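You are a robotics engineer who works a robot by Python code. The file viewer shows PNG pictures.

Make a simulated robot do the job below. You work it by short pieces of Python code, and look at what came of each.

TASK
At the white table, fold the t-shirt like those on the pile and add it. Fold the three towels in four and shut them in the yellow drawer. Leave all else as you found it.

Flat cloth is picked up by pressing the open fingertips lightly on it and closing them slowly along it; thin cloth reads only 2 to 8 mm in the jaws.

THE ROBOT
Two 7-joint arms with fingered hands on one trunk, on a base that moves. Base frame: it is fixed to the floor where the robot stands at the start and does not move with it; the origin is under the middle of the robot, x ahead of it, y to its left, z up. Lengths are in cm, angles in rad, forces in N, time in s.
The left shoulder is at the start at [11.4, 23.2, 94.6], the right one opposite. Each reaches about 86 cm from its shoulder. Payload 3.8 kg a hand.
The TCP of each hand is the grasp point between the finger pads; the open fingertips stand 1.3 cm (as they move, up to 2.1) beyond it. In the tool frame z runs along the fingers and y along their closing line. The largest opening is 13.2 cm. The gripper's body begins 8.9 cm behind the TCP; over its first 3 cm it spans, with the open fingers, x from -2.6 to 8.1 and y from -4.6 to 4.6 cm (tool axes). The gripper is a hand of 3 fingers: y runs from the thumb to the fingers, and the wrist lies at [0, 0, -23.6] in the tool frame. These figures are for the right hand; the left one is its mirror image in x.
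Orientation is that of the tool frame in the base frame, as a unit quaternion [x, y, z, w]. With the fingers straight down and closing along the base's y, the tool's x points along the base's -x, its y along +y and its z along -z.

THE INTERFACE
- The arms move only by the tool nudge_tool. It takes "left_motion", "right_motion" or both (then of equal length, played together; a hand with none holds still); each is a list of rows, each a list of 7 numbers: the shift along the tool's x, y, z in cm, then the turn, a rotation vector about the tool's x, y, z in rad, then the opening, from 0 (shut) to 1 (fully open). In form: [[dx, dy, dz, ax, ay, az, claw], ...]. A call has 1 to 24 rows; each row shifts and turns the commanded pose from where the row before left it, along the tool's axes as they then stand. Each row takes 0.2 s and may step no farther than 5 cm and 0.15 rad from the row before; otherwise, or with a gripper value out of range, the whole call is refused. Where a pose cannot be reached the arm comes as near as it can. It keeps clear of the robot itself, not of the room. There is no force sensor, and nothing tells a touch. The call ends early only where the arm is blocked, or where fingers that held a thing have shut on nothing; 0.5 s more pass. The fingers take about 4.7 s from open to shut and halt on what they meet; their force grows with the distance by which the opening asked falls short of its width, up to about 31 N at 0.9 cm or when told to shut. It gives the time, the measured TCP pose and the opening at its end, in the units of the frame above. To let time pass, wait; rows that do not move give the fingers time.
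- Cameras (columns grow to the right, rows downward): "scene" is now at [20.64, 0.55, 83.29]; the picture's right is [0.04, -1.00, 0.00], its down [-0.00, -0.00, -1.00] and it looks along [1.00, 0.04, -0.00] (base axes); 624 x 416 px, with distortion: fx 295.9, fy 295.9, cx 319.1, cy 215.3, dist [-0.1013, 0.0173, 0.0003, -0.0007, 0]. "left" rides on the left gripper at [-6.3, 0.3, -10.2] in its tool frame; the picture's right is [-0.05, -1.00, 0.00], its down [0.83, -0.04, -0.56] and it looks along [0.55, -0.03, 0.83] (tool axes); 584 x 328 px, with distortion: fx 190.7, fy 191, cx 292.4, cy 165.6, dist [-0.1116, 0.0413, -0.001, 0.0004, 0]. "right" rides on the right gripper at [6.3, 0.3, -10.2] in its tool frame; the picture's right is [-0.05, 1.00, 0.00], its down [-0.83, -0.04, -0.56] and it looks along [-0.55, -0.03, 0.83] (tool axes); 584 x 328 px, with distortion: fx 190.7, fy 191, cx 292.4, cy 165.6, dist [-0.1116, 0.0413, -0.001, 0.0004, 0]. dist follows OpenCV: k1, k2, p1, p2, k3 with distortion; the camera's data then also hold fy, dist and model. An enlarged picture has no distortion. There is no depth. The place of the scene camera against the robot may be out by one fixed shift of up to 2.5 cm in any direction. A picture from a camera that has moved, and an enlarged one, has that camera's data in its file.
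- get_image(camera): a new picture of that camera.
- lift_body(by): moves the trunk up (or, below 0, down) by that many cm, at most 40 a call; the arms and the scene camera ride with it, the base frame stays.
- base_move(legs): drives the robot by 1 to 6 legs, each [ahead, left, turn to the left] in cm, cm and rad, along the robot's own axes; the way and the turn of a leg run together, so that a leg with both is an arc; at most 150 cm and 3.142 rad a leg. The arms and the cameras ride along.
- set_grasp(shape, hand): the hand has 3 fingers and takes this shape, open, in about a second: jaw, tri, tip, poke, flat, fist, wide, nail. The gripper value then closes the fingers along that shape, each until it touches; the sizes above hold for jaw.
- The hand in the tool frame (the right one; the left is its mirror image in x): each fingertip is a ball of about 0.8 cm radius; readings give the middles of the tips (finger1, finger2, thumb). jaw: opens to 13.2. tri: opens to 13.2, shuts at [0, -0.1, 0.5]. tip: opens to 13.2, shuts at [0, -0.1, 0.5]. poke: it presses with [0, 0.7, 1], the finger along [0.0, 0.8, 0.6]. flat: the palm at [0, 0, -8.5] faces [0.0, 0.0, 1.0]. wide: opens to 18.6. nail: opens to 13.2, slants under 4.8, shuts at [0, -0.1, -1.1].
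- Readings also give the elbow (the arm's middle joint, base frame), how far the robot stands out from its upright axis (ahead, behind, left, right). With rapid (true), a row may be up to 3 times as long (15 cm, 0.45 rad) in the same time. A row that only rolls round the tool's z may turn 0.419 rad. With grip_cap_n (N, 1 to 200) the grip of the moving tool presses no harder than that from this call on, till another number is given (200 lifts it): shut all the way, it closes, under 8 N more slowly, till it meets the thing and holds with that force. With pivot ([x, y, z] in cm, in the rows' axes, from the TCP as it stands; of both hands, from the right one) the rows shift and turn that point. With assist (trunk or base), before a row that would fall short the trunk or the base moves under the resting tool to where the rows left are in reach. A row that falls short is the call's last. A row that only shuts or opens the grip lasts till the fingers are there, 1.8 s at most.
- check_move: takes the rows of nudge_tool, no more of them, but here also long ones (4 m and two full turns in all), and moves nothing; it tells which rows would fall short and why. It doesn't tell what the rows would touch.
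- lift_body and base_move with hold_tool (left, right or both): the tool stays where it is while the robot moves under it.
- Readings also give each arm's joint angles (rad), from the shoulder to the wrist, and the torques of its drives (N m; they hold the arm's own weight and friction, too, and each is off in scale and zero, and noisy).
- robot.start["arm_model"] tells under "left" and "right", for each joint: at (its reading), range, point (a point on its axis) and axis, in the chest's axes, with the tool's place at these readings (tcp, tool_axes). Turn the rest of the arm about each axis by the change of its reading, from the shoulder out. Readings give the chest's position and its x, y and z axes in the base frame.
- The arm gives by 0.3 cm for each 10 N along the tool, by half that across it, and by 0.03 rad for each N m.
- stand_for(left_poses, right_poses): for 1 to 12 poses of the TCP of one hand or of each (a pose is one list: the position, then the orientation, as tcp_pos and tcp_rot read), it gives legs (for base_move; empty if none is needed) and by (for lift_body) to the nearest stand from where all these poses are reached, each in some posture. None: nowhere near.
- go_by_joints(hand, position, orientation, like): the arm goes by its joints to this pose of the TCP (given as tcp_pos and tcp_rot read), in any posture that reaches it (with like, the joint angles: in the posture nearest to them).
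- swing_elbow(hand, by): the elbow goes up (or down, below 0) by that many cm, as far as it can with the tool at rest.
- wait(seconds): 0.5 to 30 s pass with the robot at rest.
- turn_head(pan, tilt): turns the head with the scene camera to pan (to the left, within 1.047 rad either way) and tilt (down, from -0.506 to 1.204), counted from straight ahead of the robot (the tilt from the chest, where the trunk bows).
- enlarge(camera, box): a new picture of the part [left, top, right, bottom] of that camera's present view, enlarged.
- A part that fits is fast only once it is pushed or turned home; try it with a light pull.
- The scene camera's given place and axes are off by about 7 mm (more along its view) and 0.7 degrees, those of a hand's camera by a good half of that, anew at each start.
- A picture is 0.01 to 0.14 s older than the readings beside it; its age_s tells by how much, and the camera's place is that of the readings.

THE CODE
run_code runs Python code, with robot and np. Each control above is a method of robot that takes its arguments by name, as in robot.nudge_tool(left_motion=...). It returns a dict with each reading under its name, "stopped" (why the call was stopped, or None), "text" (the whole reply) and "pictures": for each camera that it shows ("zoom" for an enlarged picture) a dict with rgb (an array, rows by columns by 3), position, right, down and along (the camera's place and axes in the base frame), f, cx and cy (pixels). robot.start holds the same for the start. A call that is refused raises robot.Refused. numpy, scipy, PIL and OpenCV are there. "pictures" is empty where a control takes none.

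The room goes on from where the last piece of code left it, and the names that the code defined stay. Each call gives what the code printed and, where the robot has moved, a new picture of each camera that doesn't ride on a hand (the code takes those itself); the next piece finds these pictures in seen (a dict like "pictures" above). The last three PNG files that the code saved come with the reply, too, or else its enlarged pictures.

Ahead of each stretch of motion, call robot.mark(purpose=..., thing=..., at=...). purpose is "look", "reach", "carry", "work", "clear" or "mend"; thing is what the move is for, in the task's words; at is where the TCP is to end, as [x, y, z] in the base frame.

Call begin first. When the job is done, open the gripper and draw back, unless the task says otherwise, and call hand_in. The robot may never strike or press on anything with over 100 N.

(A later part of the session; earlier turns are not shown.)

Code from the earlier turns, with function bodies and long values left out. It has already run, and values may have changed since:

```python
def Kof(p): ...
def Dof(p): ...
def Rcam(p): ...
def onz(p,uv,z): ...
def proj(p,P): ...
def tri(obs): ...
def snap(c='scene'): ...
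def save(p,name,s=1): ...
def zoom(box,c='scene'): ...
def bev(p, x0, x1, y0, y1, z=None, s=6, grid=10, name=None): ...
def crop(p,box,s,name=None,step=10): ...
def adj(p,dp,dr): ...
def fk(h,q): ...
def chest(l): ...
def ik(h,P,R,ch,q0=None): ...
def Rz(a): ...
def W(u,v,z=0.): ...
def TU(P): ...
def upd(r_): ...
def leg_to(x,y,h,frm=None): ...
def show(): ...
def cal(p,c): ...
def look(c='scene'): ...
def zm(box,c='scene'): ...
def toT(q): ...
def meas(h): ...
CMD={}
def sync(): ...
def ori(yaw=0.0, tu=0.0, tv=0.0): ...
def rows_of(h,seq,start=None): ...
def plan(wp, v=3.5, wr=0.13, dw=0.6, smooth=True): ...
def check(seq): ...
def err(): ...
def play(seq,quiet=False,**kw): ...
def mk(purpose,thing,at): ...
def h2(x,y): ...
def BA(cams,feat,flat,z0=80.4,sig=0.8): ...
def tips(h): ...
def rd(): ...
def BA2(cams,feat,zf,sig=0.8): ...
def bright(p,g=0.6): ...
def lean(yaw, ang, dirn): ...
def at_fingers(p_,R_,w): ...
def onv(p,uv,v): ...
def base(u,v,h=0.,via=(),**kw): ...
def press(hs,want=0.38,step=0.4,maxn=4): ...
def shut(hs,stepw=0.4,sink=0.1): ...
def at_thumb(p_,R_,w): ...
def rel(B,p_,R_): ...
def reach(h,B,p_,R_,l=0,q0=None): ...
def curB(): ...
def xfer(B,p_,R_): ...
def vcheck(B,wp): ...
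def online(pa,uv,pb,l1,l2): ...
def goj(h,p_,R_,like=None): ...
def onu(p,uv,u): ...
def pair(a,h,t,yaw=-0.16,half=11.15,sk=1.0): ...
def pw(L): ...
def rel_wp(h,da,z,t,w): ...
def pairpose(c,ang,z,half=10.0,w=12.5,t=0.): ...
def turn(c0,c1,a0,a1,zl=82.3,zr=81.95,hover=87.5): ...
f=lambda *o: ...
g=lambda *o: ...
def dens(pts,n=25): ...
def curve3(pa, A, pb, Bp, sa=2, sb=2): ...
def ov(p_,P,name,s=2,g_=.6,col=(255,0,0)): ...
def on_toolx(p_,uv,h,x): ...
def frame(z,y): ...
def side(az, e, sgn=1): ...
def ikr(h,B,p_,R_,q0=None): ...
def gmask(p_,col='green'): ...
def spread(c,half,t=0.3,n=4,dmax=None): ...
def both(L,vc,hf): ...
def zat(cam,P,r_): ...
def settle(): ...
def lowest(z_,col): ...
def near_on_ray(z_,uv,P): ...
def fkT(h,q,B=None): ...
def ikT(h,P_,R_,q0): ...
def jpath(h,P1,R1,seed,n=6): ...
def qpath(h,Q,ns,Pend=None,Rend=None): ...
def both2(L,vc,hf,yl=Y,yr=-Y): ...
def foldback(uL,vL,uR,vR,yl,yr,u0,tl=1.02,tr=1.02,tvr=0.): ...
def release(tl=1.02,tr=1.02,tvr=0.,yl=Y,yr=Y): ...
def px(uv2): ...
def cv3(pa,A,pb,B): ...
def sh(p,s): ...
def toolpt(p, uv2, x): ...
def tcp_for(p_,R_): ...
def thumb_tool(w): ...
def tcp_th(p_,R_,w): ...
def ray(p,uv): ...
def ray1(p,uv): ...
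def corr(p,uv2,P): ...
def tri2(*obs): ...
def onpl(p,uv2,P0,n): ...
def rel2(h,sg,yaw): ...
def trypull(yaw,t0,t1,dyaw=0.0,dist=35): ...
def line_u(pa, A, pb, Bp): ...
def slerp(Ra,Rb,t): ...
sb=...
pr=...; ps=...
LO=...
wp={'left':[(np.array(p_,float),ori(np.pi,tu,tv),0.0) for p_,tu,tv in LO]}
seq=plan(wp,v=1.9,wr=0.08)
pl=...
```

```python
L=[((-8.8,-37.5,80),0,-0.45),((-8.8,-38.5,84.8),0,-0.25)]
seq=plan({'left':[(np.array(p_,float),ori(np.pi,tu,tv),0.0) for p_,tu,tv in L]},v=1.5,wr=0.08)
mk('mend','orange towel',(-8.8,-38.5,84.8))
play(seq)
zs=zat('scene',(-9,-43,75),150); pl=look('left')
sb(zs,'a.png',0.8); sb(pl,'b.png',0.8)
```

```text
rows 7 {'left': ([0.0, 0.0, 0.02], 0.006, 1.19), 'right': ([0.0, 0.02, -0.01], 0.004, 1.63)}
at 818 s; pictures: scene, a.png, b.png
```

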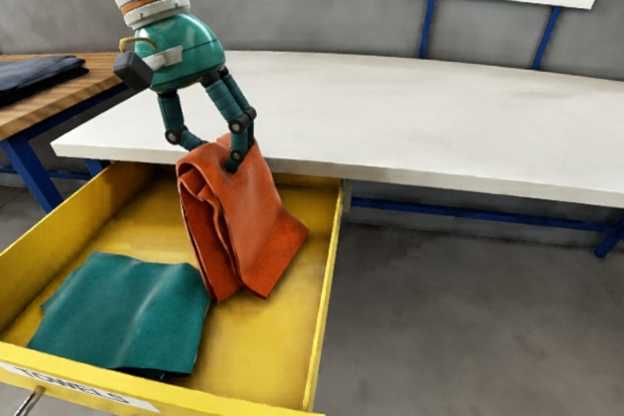

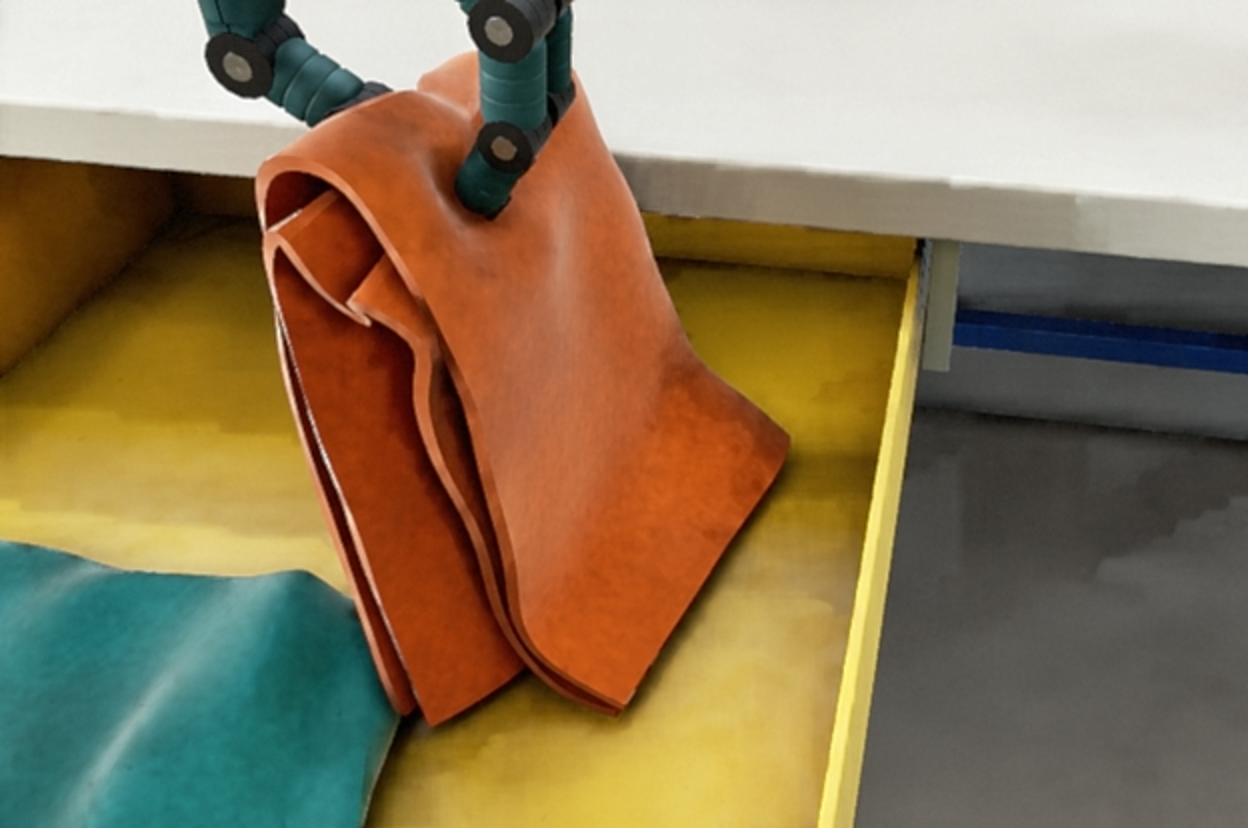

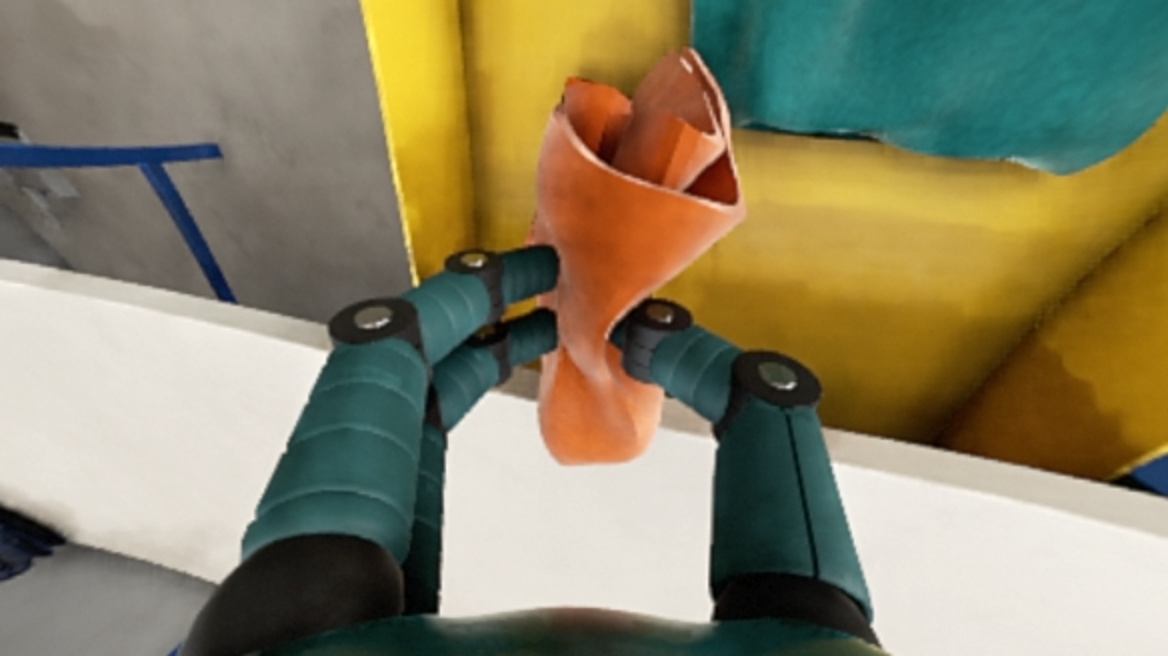

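```python
L=[((-8.6,-33,82.8),0.02,-0.45),((-8.3,-29,79),0.08,-0.6),((-7.3,-26.8,75),0.15,-0.7),((-5.8,-26.3,72.2),0.2,-0.74),((-5.2,-26.5,70.7),0.2,-0.75)]
seq=plan({'left':[(np.array(p_,float),ori(np.pi,tu,tv),0.0) for p_,tu,tv in L]},v=1.5,wr=0.08)
if 'every row' in str(check(seq)):
    mk('carry','orange towel',(-5.2,-26.5,70.7))
    play(seq)
    zs=zat('scene',(-8,-36,69),120); pl=look('left'); zr=zat('right',(-8,-36,69),60)
    sb(zs,'a.png',0.8); sb(pl,'b.png',0.8); sb(zr,'c.png',0.8)
```

```text
check: every row is in reach
left fingertips at the last pose, as now bent (base frame): [[58.2, 3.1, 70.9], [60.6, 3.3, 71.3], [59.6, 5.0, 69.8]]
rows 14 {'left': ([0.12, 0.01, 0.04], 0.005, 1.12), 'right': ([-0.02, 0.03, 0.02], 0.004, 1.63)}
at 823 s; pictures: scene, a.png, b.png, c.png
```

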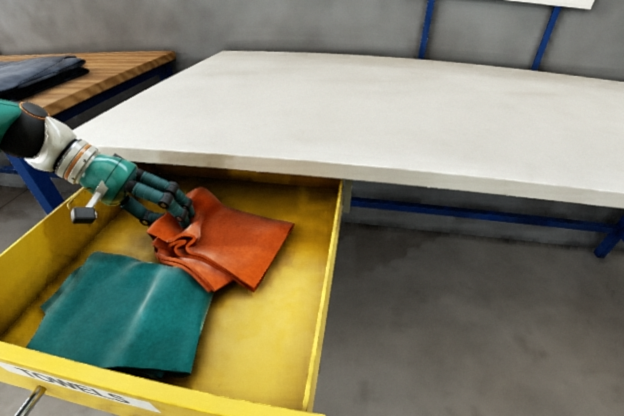

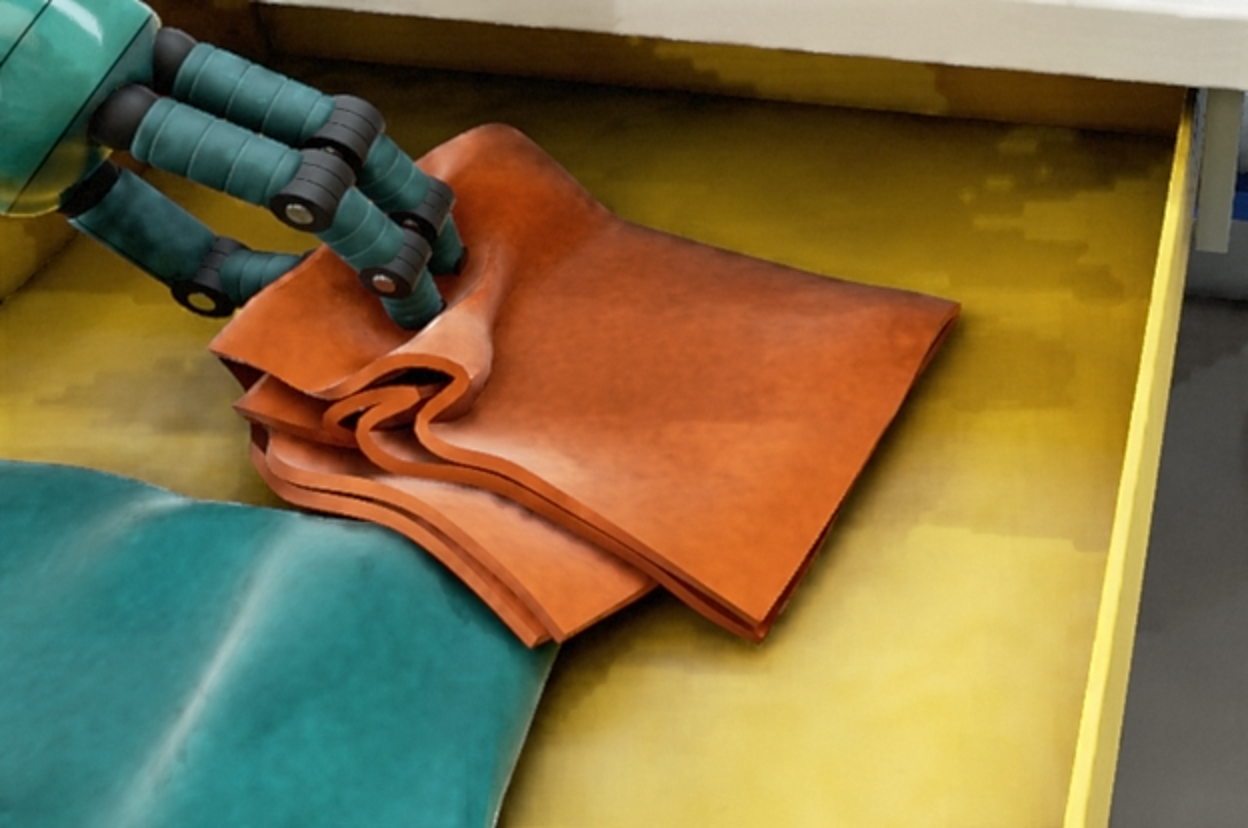

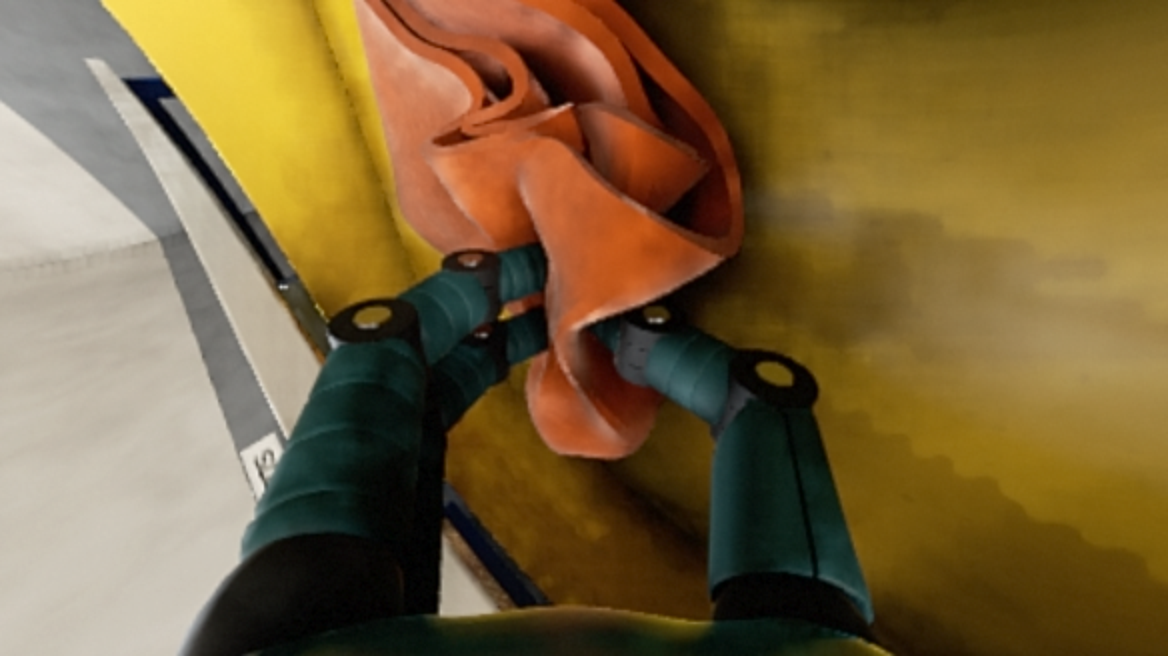

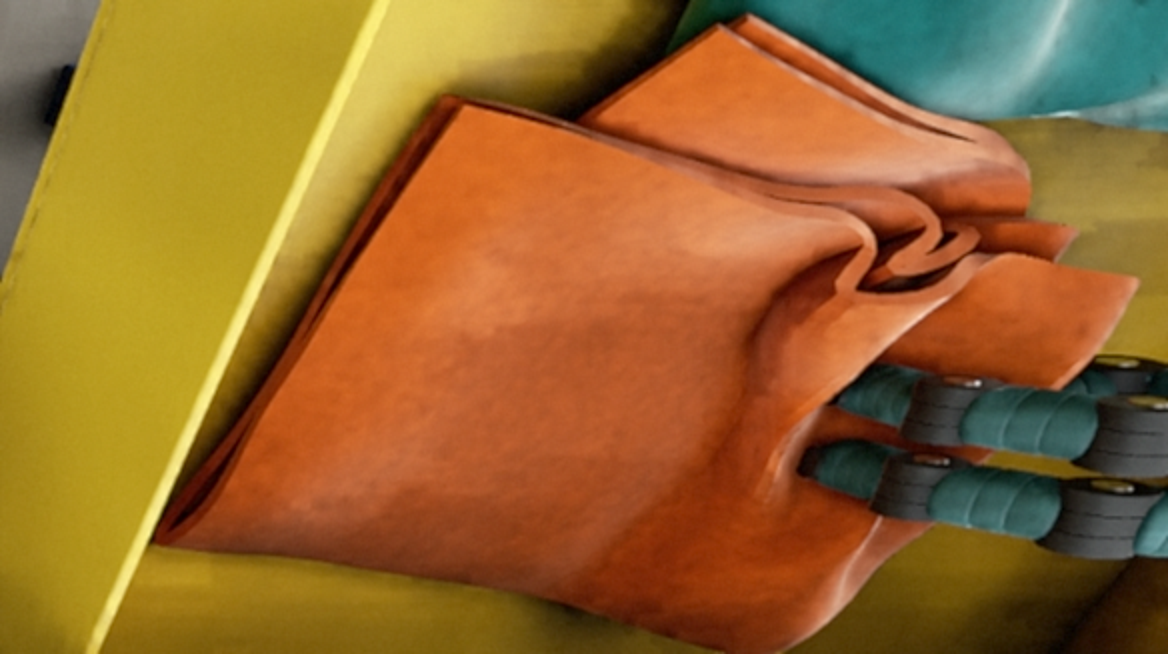

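```python
R1_=Rz(-0.1)@ori(np.pi,0.0,-0.75)
seq=plan({'left':[(np.array([-7.2,-24.6,71.2]),Rz(-0.04)@ori(np.pi,0.08,-0.75),0.0),(np.array([-8.6,-23.2,70.8]),R1_,0.0)]},v=1.0,wr=0.06)
if 'every row' in str(check(seq)):
    mk('mend','orange towel',(-8.6,-23.2,70.8))
    play(seq)
    zs=zat('scene',(-8,-33,69),120); pl=look('left'); zr=zat('right',(-9,-34,69),60)
    sb(zs,'a.png',0.8); sb(pl,'b.png',0.8); sb(zr,'c.png',0.8)
```

```text
check: left hand would fall short: row 5 (row 5: the arm is stretched; short by 0.4 cm and 0.017 rad; the last pose is in reach with the trunk moved by -5.0 cm; with assist the robot looks for a place from which the rows are in reach)
left fingertips at the last pose, as now bent (base frame): [[54.9, 6.7, 71.3], [57.3, 6.5, 71.2], [56.4, 8.5, 70.1]]
at 823 s; pictures: scene
```

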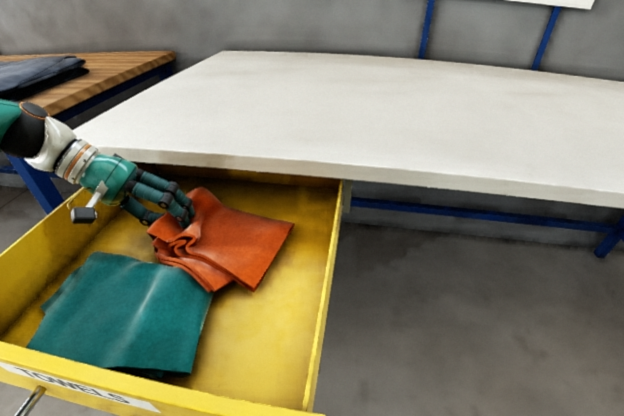

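```python
mk('mend','orange towel',(-8.6,-23.2,70.8))
base(-58.2,-42,0.0,hold_tool='left')
upd(robot.turn_head(pan=0.1,tilt=0.8))
sync(); show()
seq=plan({'left':[(np.array([-7.2,-24.6,71.2]),Rz(-0.04)@ori(np.pi,0.08,-0.75),0.0),(np.array([-8.6,-23.2,70.8]),R1_,0.0)]},v=1.0,wr=0.06)
if 'every row' in str(check(seq)):
    play(seq)
    zs=zat('scene',(-8,-33,69),120); pl=look('left'); zr=zat('right',(-9,-34,69),70)
    sb(zs,'a.png',0.8); sb(pl,'b.png',0.8); sb(zr,'c.png',0.8)
```

```text
held {'left': ([0.14, -0.07, 0.02], 0.007, 1.12), 'right': ([0.0, 0.0, 0.0], 0.0, 1.63)}
base [-57.92 -41.91] -0.002
left T [ -5.05 -26.52  70.77] rot [0.924, -0.027, 0.089, 0.37] w 1.12 q [0.922, 0.773, -1.213, 1.056, 2.192, -0.703, -1.707]
right T [-23.92 -74.5  106.01] rot [0.03, 1.0, 0.0, 0.002] w 1.63 q [1.55, 1.682, -1.176, 2.169, 1.89, -1.571, -0.714]
base [5.87, -7.85, -0.062] [-57.92 -41.9    0.  ] trunk [-48.1, 0.1] clock 827.5
check: every row is in reach
left fingertips at the last pose, as now bent (base frame): [[54.8, 6.6, 71.2], [57.2, 6.4, 71.2], [56.3, 8.4, 70.0]]
rows 5 {'left': ([-0.01, -0.02, -0.03], 0.004, 1.12), 'right': ([0.02, 0.0, 0.0], 0.0, 1.63)}
at 829 s; pictures: scene, a.png, b.png, c.png
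```

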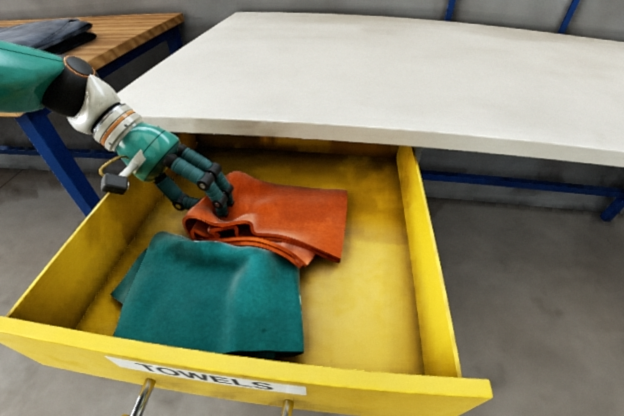

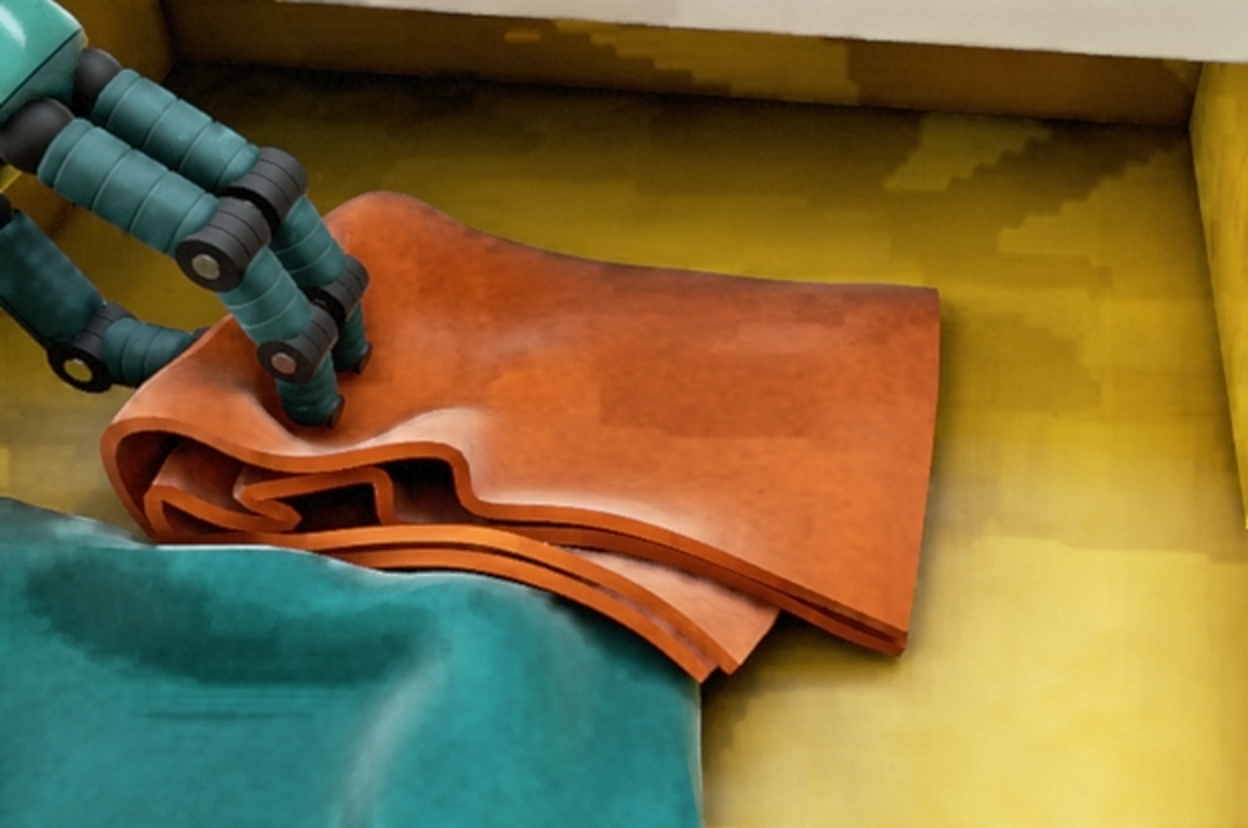

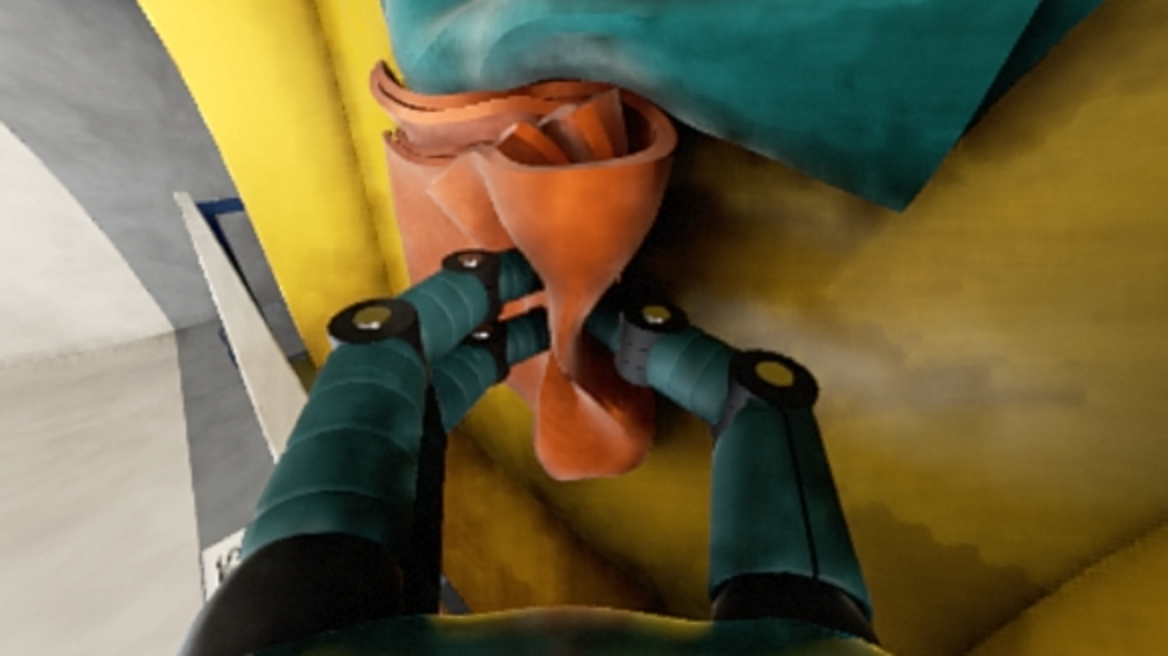

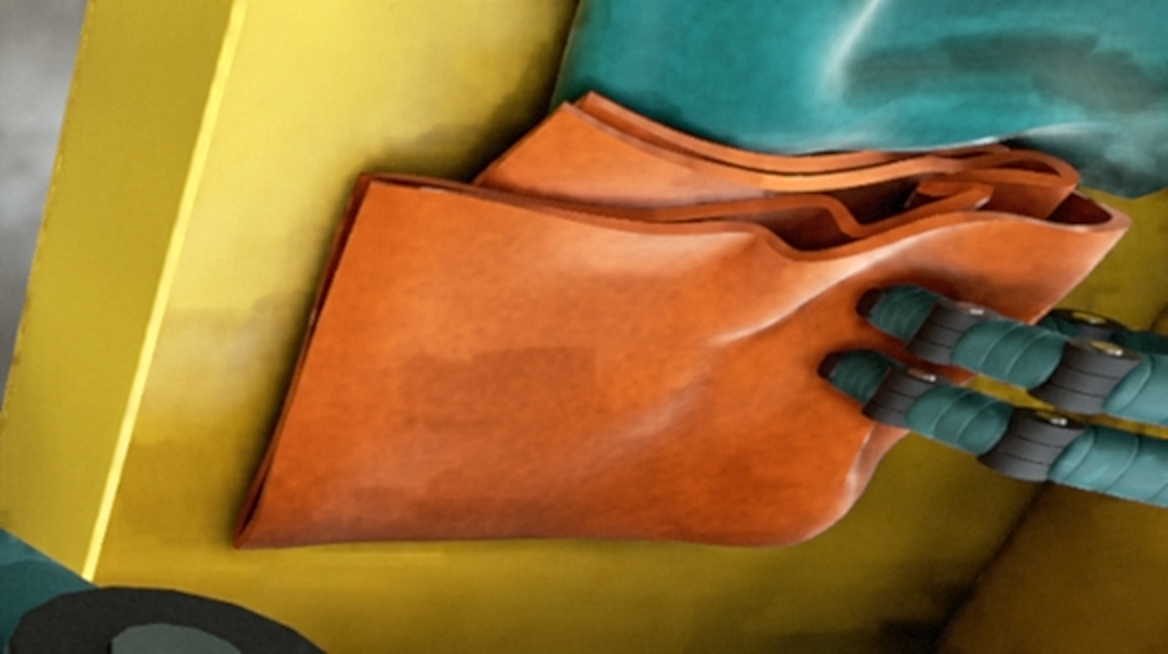

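```python
L=[((-8.6,-23.2,70.9),-0.1,-0.74,2.4),((-8.6,-22.7,71.2),-0.08,-0.68,4.0),((-8.7,-20.8,71.8),-0.05,-0.52,4.8),((-9.2,-20.6,76),0,-0.3,5.5),((-11,-25,84),0,-0.1,6.0),((-14,-30,91),0,0,7.0)]
seq=plan({'left':[(np.array(p_,float),Rz(dy)@ori(np.pi,0,tv),w_) for p_,dy,tv,w_ in L]},v=1.9,wr=0.1,dw=0.6)
if 'every row' in str(check(seq)):
    mk('clear','orange towel',(-14,-30,91))
    play(seq)
    zs=zat('scene',(-12,-31,69),150); pl=look('left')
    sb(zs,'a.png',0.8); sb(pl,'b.png',0.8)
    im=bev(pl,-30,10,-55,-5,z=68.5,s=16,grid=5,name='c.png')
```

```text
check: every row is in reach
left fingertips at the last pose, as now bent (base frame): [[49.1, 0.0, 90.3], [51.5, 0.1, 90.4], [50.5, 2.2, 90.8]]
rows 21 {'left': ([-0.01, -0.0, -0.06], 0.003, 6.95), 'right': ([0.01, 0.0, -0.02], 0.0, 1.63)}
at 835 s; pictures: scene, a.png, b.png, c.png
```

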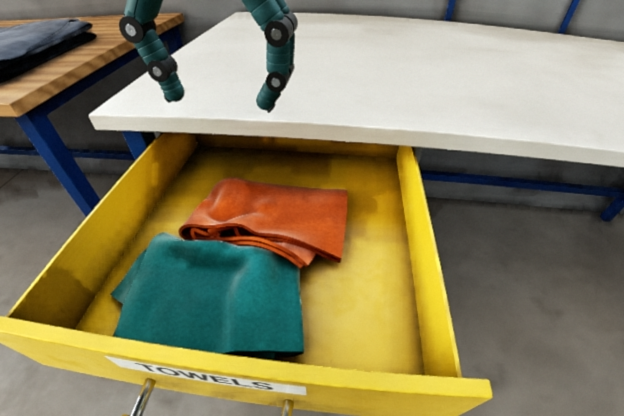

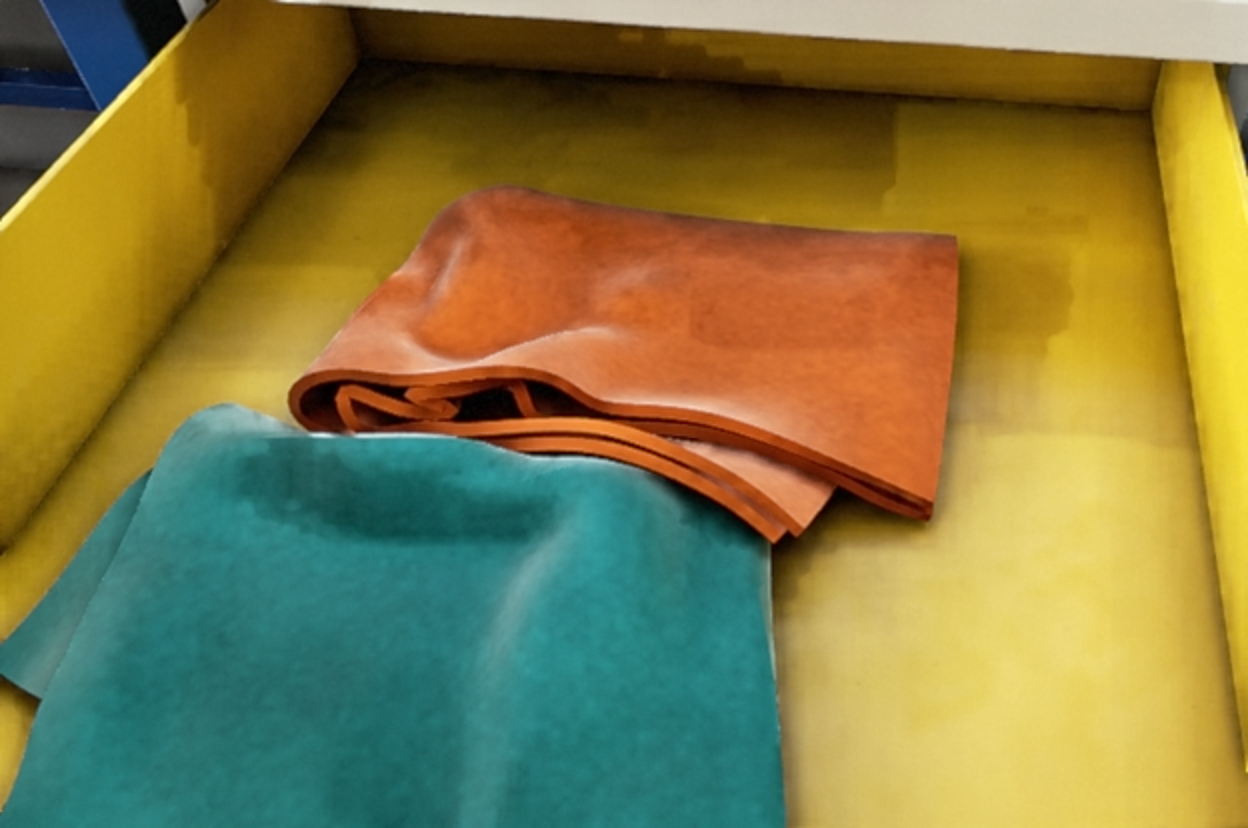

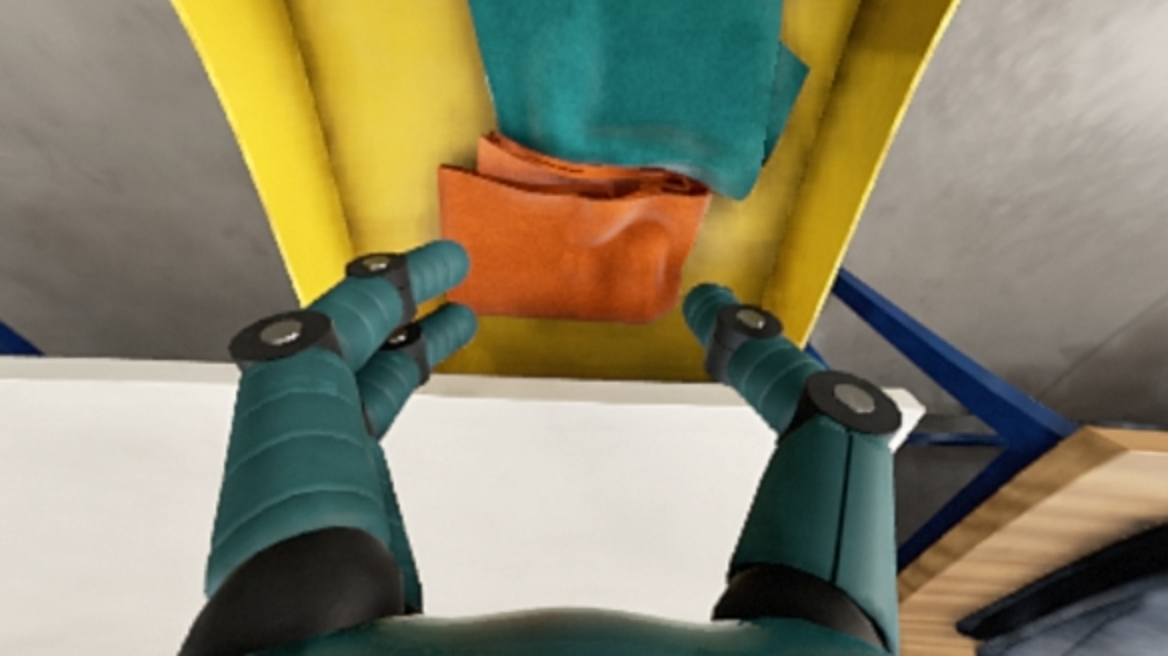

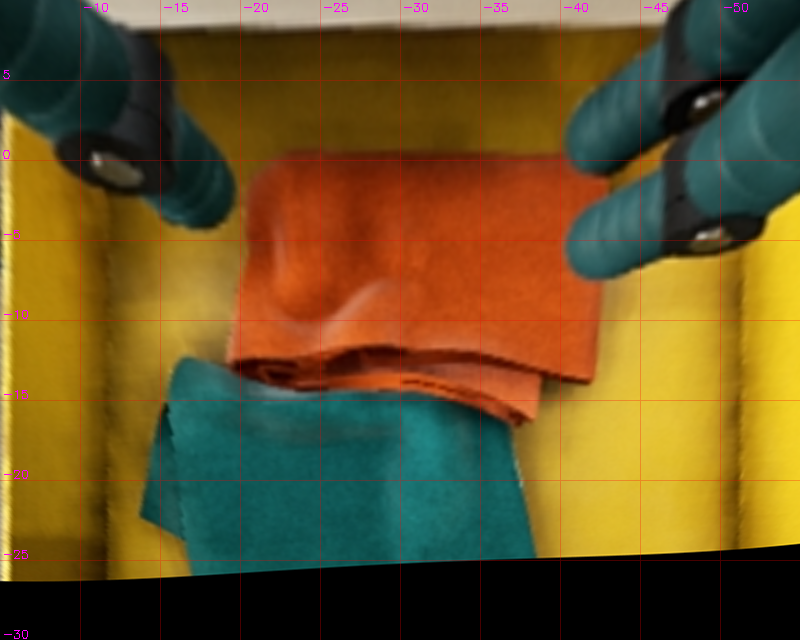

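```python
RS2=ori(np.pi,0.1,0.0)
mk('work','orange towel',(-4.8,-32,69.8))
sync()
seq=plan({'left':[(np.array([-11,-32,78.]),RS2,6.5),(np.array([-9.5,-32,70.6]),RS2,6.5)]},v=2.2)
c=check(plan({'left':[(np.array([-9.5,-32,69.5]),RS2,6.5),(np.array([-4.6,-32,69.5]),ori(np.pi,0.25,0),6.5)]}))
if 'every row' in str(c):
    play(seq)
    press(['left'],want=0.25,step=0.4,maxn=5)
    print(tips('left'),CMD['left'][0],meas('left')[0])
    zs=zat('scene',(-9,-31,72),130); sb(zs,'a.png',0.8)
```

```text
check: every row is in reach
left fingertips at the last pose, as now bent (base frame): [[58.4, -5.4, 68.7], [60.7, -5.6, 69.3], [60.1, 3.2, 69.1]]
rows 10 {'left': ([0.01, 0.01, 0.08], 0.004, 6.46), 'right': ([-0.0, 0.01, 0.02], 0.0, 1.63)}
 dz {'left': 0.08} z {'left': 70.68}
 dz {'left': 0.12} z {'left': 70.32}
[[-10.64 -36.07  69.74]
 [ -8.29 -35.97  69.96]
 [ -9.43 -27.91  69.96]] [ -9.5 -32.   70.2] [ -9.48 -32.02  70.32]
at 839 s; pictures: scene, a.png
```

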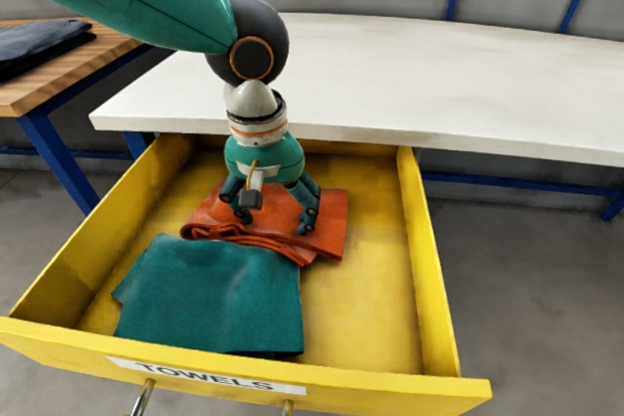

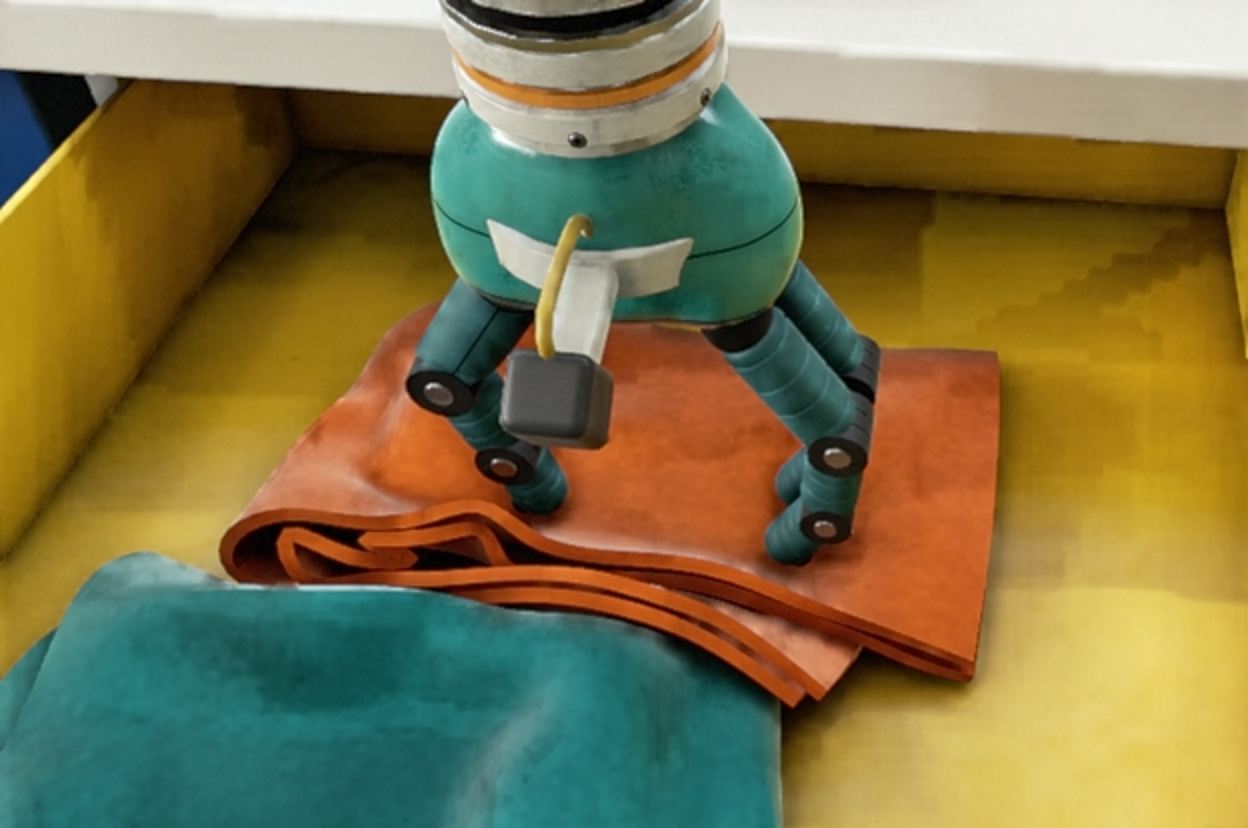

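```python
play(plan({'left':[(np.array([-9.5,-32,69.6]),RS2,6.5)]},v=0.6))
dz=meas('left')[0][2]-CMD['left'][0][2]; print(dz)
z0=69.6-max(0,0.25-dz)
play(plan({'left':[(np.array([-9.3,-32,z0]),RS2,6.5),(np.array([-4.8,-32,z0+0.1]),ori(np.pi,0.22,0),6.5)]},v=0.9))
play(plan({'left':[(np.array([-5.6,-32,73]),ori(np.pi,0.22,0),6.5),(np.array([-10,-30,84]),ori(np.pi,0.1,0),6.5),(np.array([-14,-27,91]),ori(np.pi),6.5)]},v=2.2))
zs=zat('scene',(-10,-31,69),150); pl=look('left')
sb(zs,'a.png',0.8)
im=bev(pl,-30,10,-55,-5,z=68.3,s=16,grid=5,name='c.png')
```

```text
rows 1 {'left': ([0.03, -0.05, 0.38], 0.003, 6.46), 'right': ([-0.05, 0.01, -0.01], 0.0, 1.63)}
0.38000000000000966
rows 6 {'left': ([-0.0, -0.13, 0.45], 0.01, 6.57), 'right': ([-0.05, -0.0, 0.02], 0.0, 1.63)}
rows 11 {'left': ([0.05, -0.03, 0.07], 0.004, 6.54), 'right': ([-0.01, -0.0, 0.01], 0.0, 1.63)}
at 844 s; pictures: scene, a.png, c.png
```

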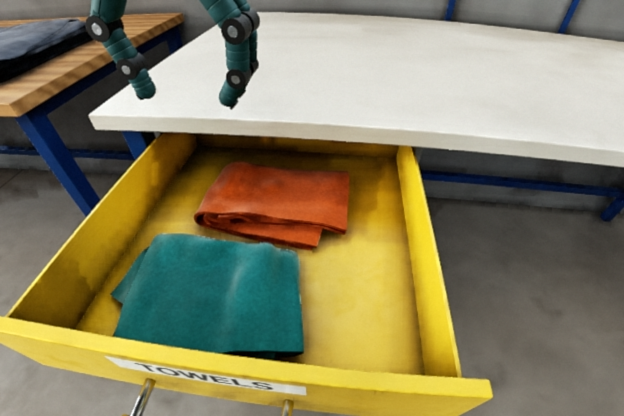

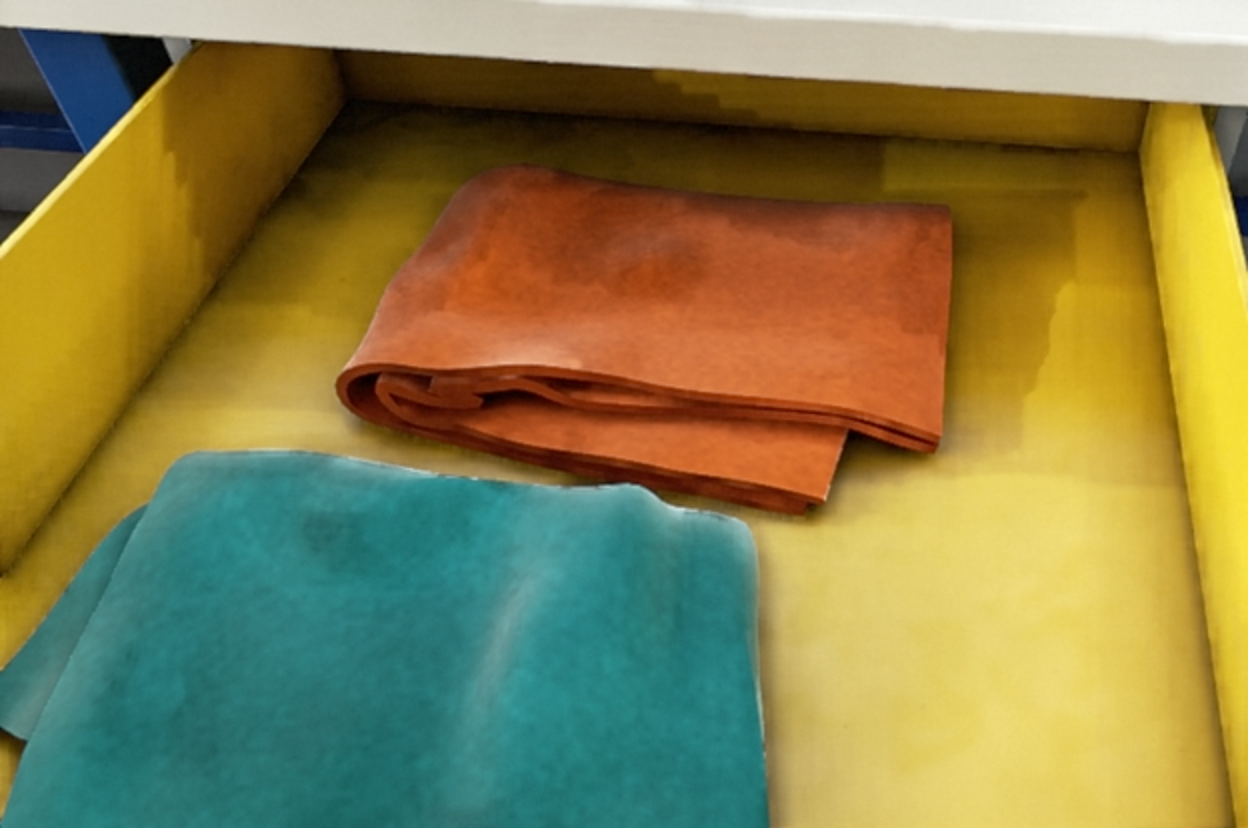

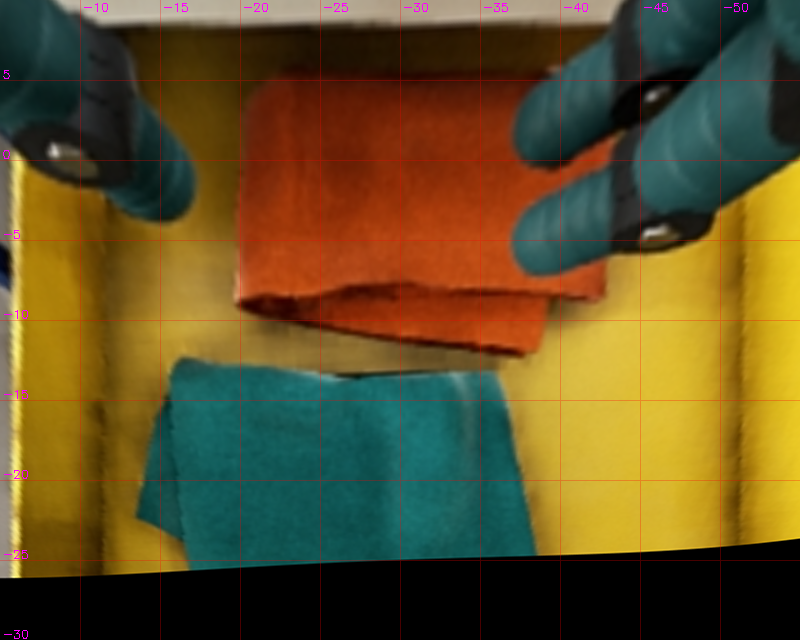

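```python
LG=[((-21.3,-59.5,99),0.0),((-21.3,-60,92),0.0),((-21.3,-59,88.5),0.0),((-21.3,-54,86.5),-0.15),((-21.3,-46,85),-0.4),((-21.3,-38,82.5),-0.58),((-21.3,-30,78),-0.7),((-21.3,-24,74.5),-0.75),((-21.3,-21.5,73.3),-0.72),((-21.3,-19.3,74.5),-0.52),((-21.3,-20,86),-0.1)]
wpG={'right':[(np.array(p_,float),ori(0.0,0,tv),0.0) for p_,tv in LG]}
wpG['left']=[(np.array([-24,20,98.]),ori(np.pi),5.0)]*len(LG)
for Bv in ((-62,-24,0.0),(-62,-18,0.0),(-62,-13,0.0)):
    print(Bv); vcheck(Bv,wpG)
```

```text
(-62, -24, 0.0)
check: right hand would fall short: row 19, 20 (row 19: the arm would meet the robot's body; short by 0.6 cm and 0.0 rad; another posture of the arm reaches the last pose; with assist the robot looks for a place from which the rows are in reach)
left fingertips at the last pose, as now bent (base frame): [[45.1, 29.7, 97.5], [47.5, 29.5, 97.5], [46.9, 37.9, 97.6]]
right fingertips at the last pose, as now bent (base frame): [[45.6, -5.2, 85.4], [48.0, -5.3, 85.4], [46.7, -7.7, 85.9]]
(-62, -18, 0.0)
check: every row is in reach
left fingertips at the last pose, as now bent (base frame): [[44.7, 23.7, 97.5], [47.1, 23.5, 97.5], [46.5, 31.9, 97.6]]
right fingertips at the last pose, as now bent (base frame): [[45.2, -11.2, 85.4], [47.6, -11.3, 85.4], [46.3, -13.7, 85.9]]
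(-62, -13, 0.0)
check: every row is in reach
left fingertips at the last pose, as now bent (base frame): [[44.4, 18.7, 97.5], [46.8, 18.5, 97.5], [46.1, 26.9, 97.6]]
right fingertips at the last pose, as now bent (base frame): [[44.9, -16.1, 85.5], [47.3, -16.3, 85.5], [46.0, -18.7, 85.9]]
at 844 s; pictures: scene
```

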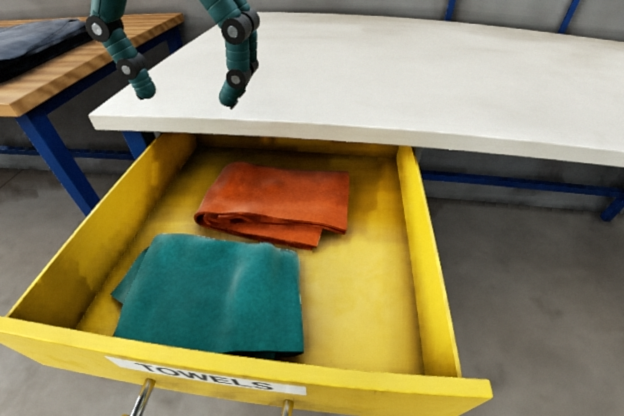

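```python
mk('carry','green towel',(-21.3,-21.5,73.3))
base(-62,-17.5,0.0)
upd(robot.turn_head(pan=-0.6,tilt=0.8))
sync(); show()
wp={'left':[(np.array([-21,12,95.]),ori(np.pi),6.5),(np.array([-24,20,98.]),ori(np.pi),6.5)],'right':[(np.array([-24,-56,103.5]),ori(0.0),0.0),(np.array([-21.3,-59.5,98.]),ori(0.0),0.0)]}
seq=plan(wp,v=2.4)
if 'every row' in str(check(seq)):
    play(seq)
    ps=look('scene'); pl=look('left'); pr=look('right')
    sb(ps,'a.png',0.8); sb(pl,'b.png',0.8); sb(pr,'c.png',0.8)
```

```text
base [-62.55 -17.71] 0.001
left T [-18.09  -2.7   91.04] rot [1.0, -0.03, 0.001, 0.0] w 6.54 q [1.689, 0.967, -1.646, 1.819, 1.665, -1.222, -0.407]
right T [-28.02 -50.16 105.97] rot [0.03, 1.0, 0.0, 0.002] w 1.63 q [1.55, 1.681, -1.176, 2.169, 1.89, -1.571, -0.714]
base [2.7, 16.6, -0.059] [-62.55 -17.68   0.  ] trunk [-48.1, 0.1] clock 848.5
check: every row is in reach
left fingertips at the last pose, as now bent (base frame): [[42.0, 47.8, 97.5], [44.4, 47.7, 97.5], [43.7, 56.1, 97.6]]
right fingertips at the last pose, as now bent (base frame): [[40.2, -26.4, 97.6], [42.6, -26.5, 97.6], [41.3, -29.0, 97.8]]
rows 11 {'left': ([0.07, -0.03, 0.06], 0.005, 6.54), 'right': ([-0.02, -0.07, -0.05], 0.003, 1.63)}
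at 853 s; pictures: scene, a.png, b.png, c.png
```

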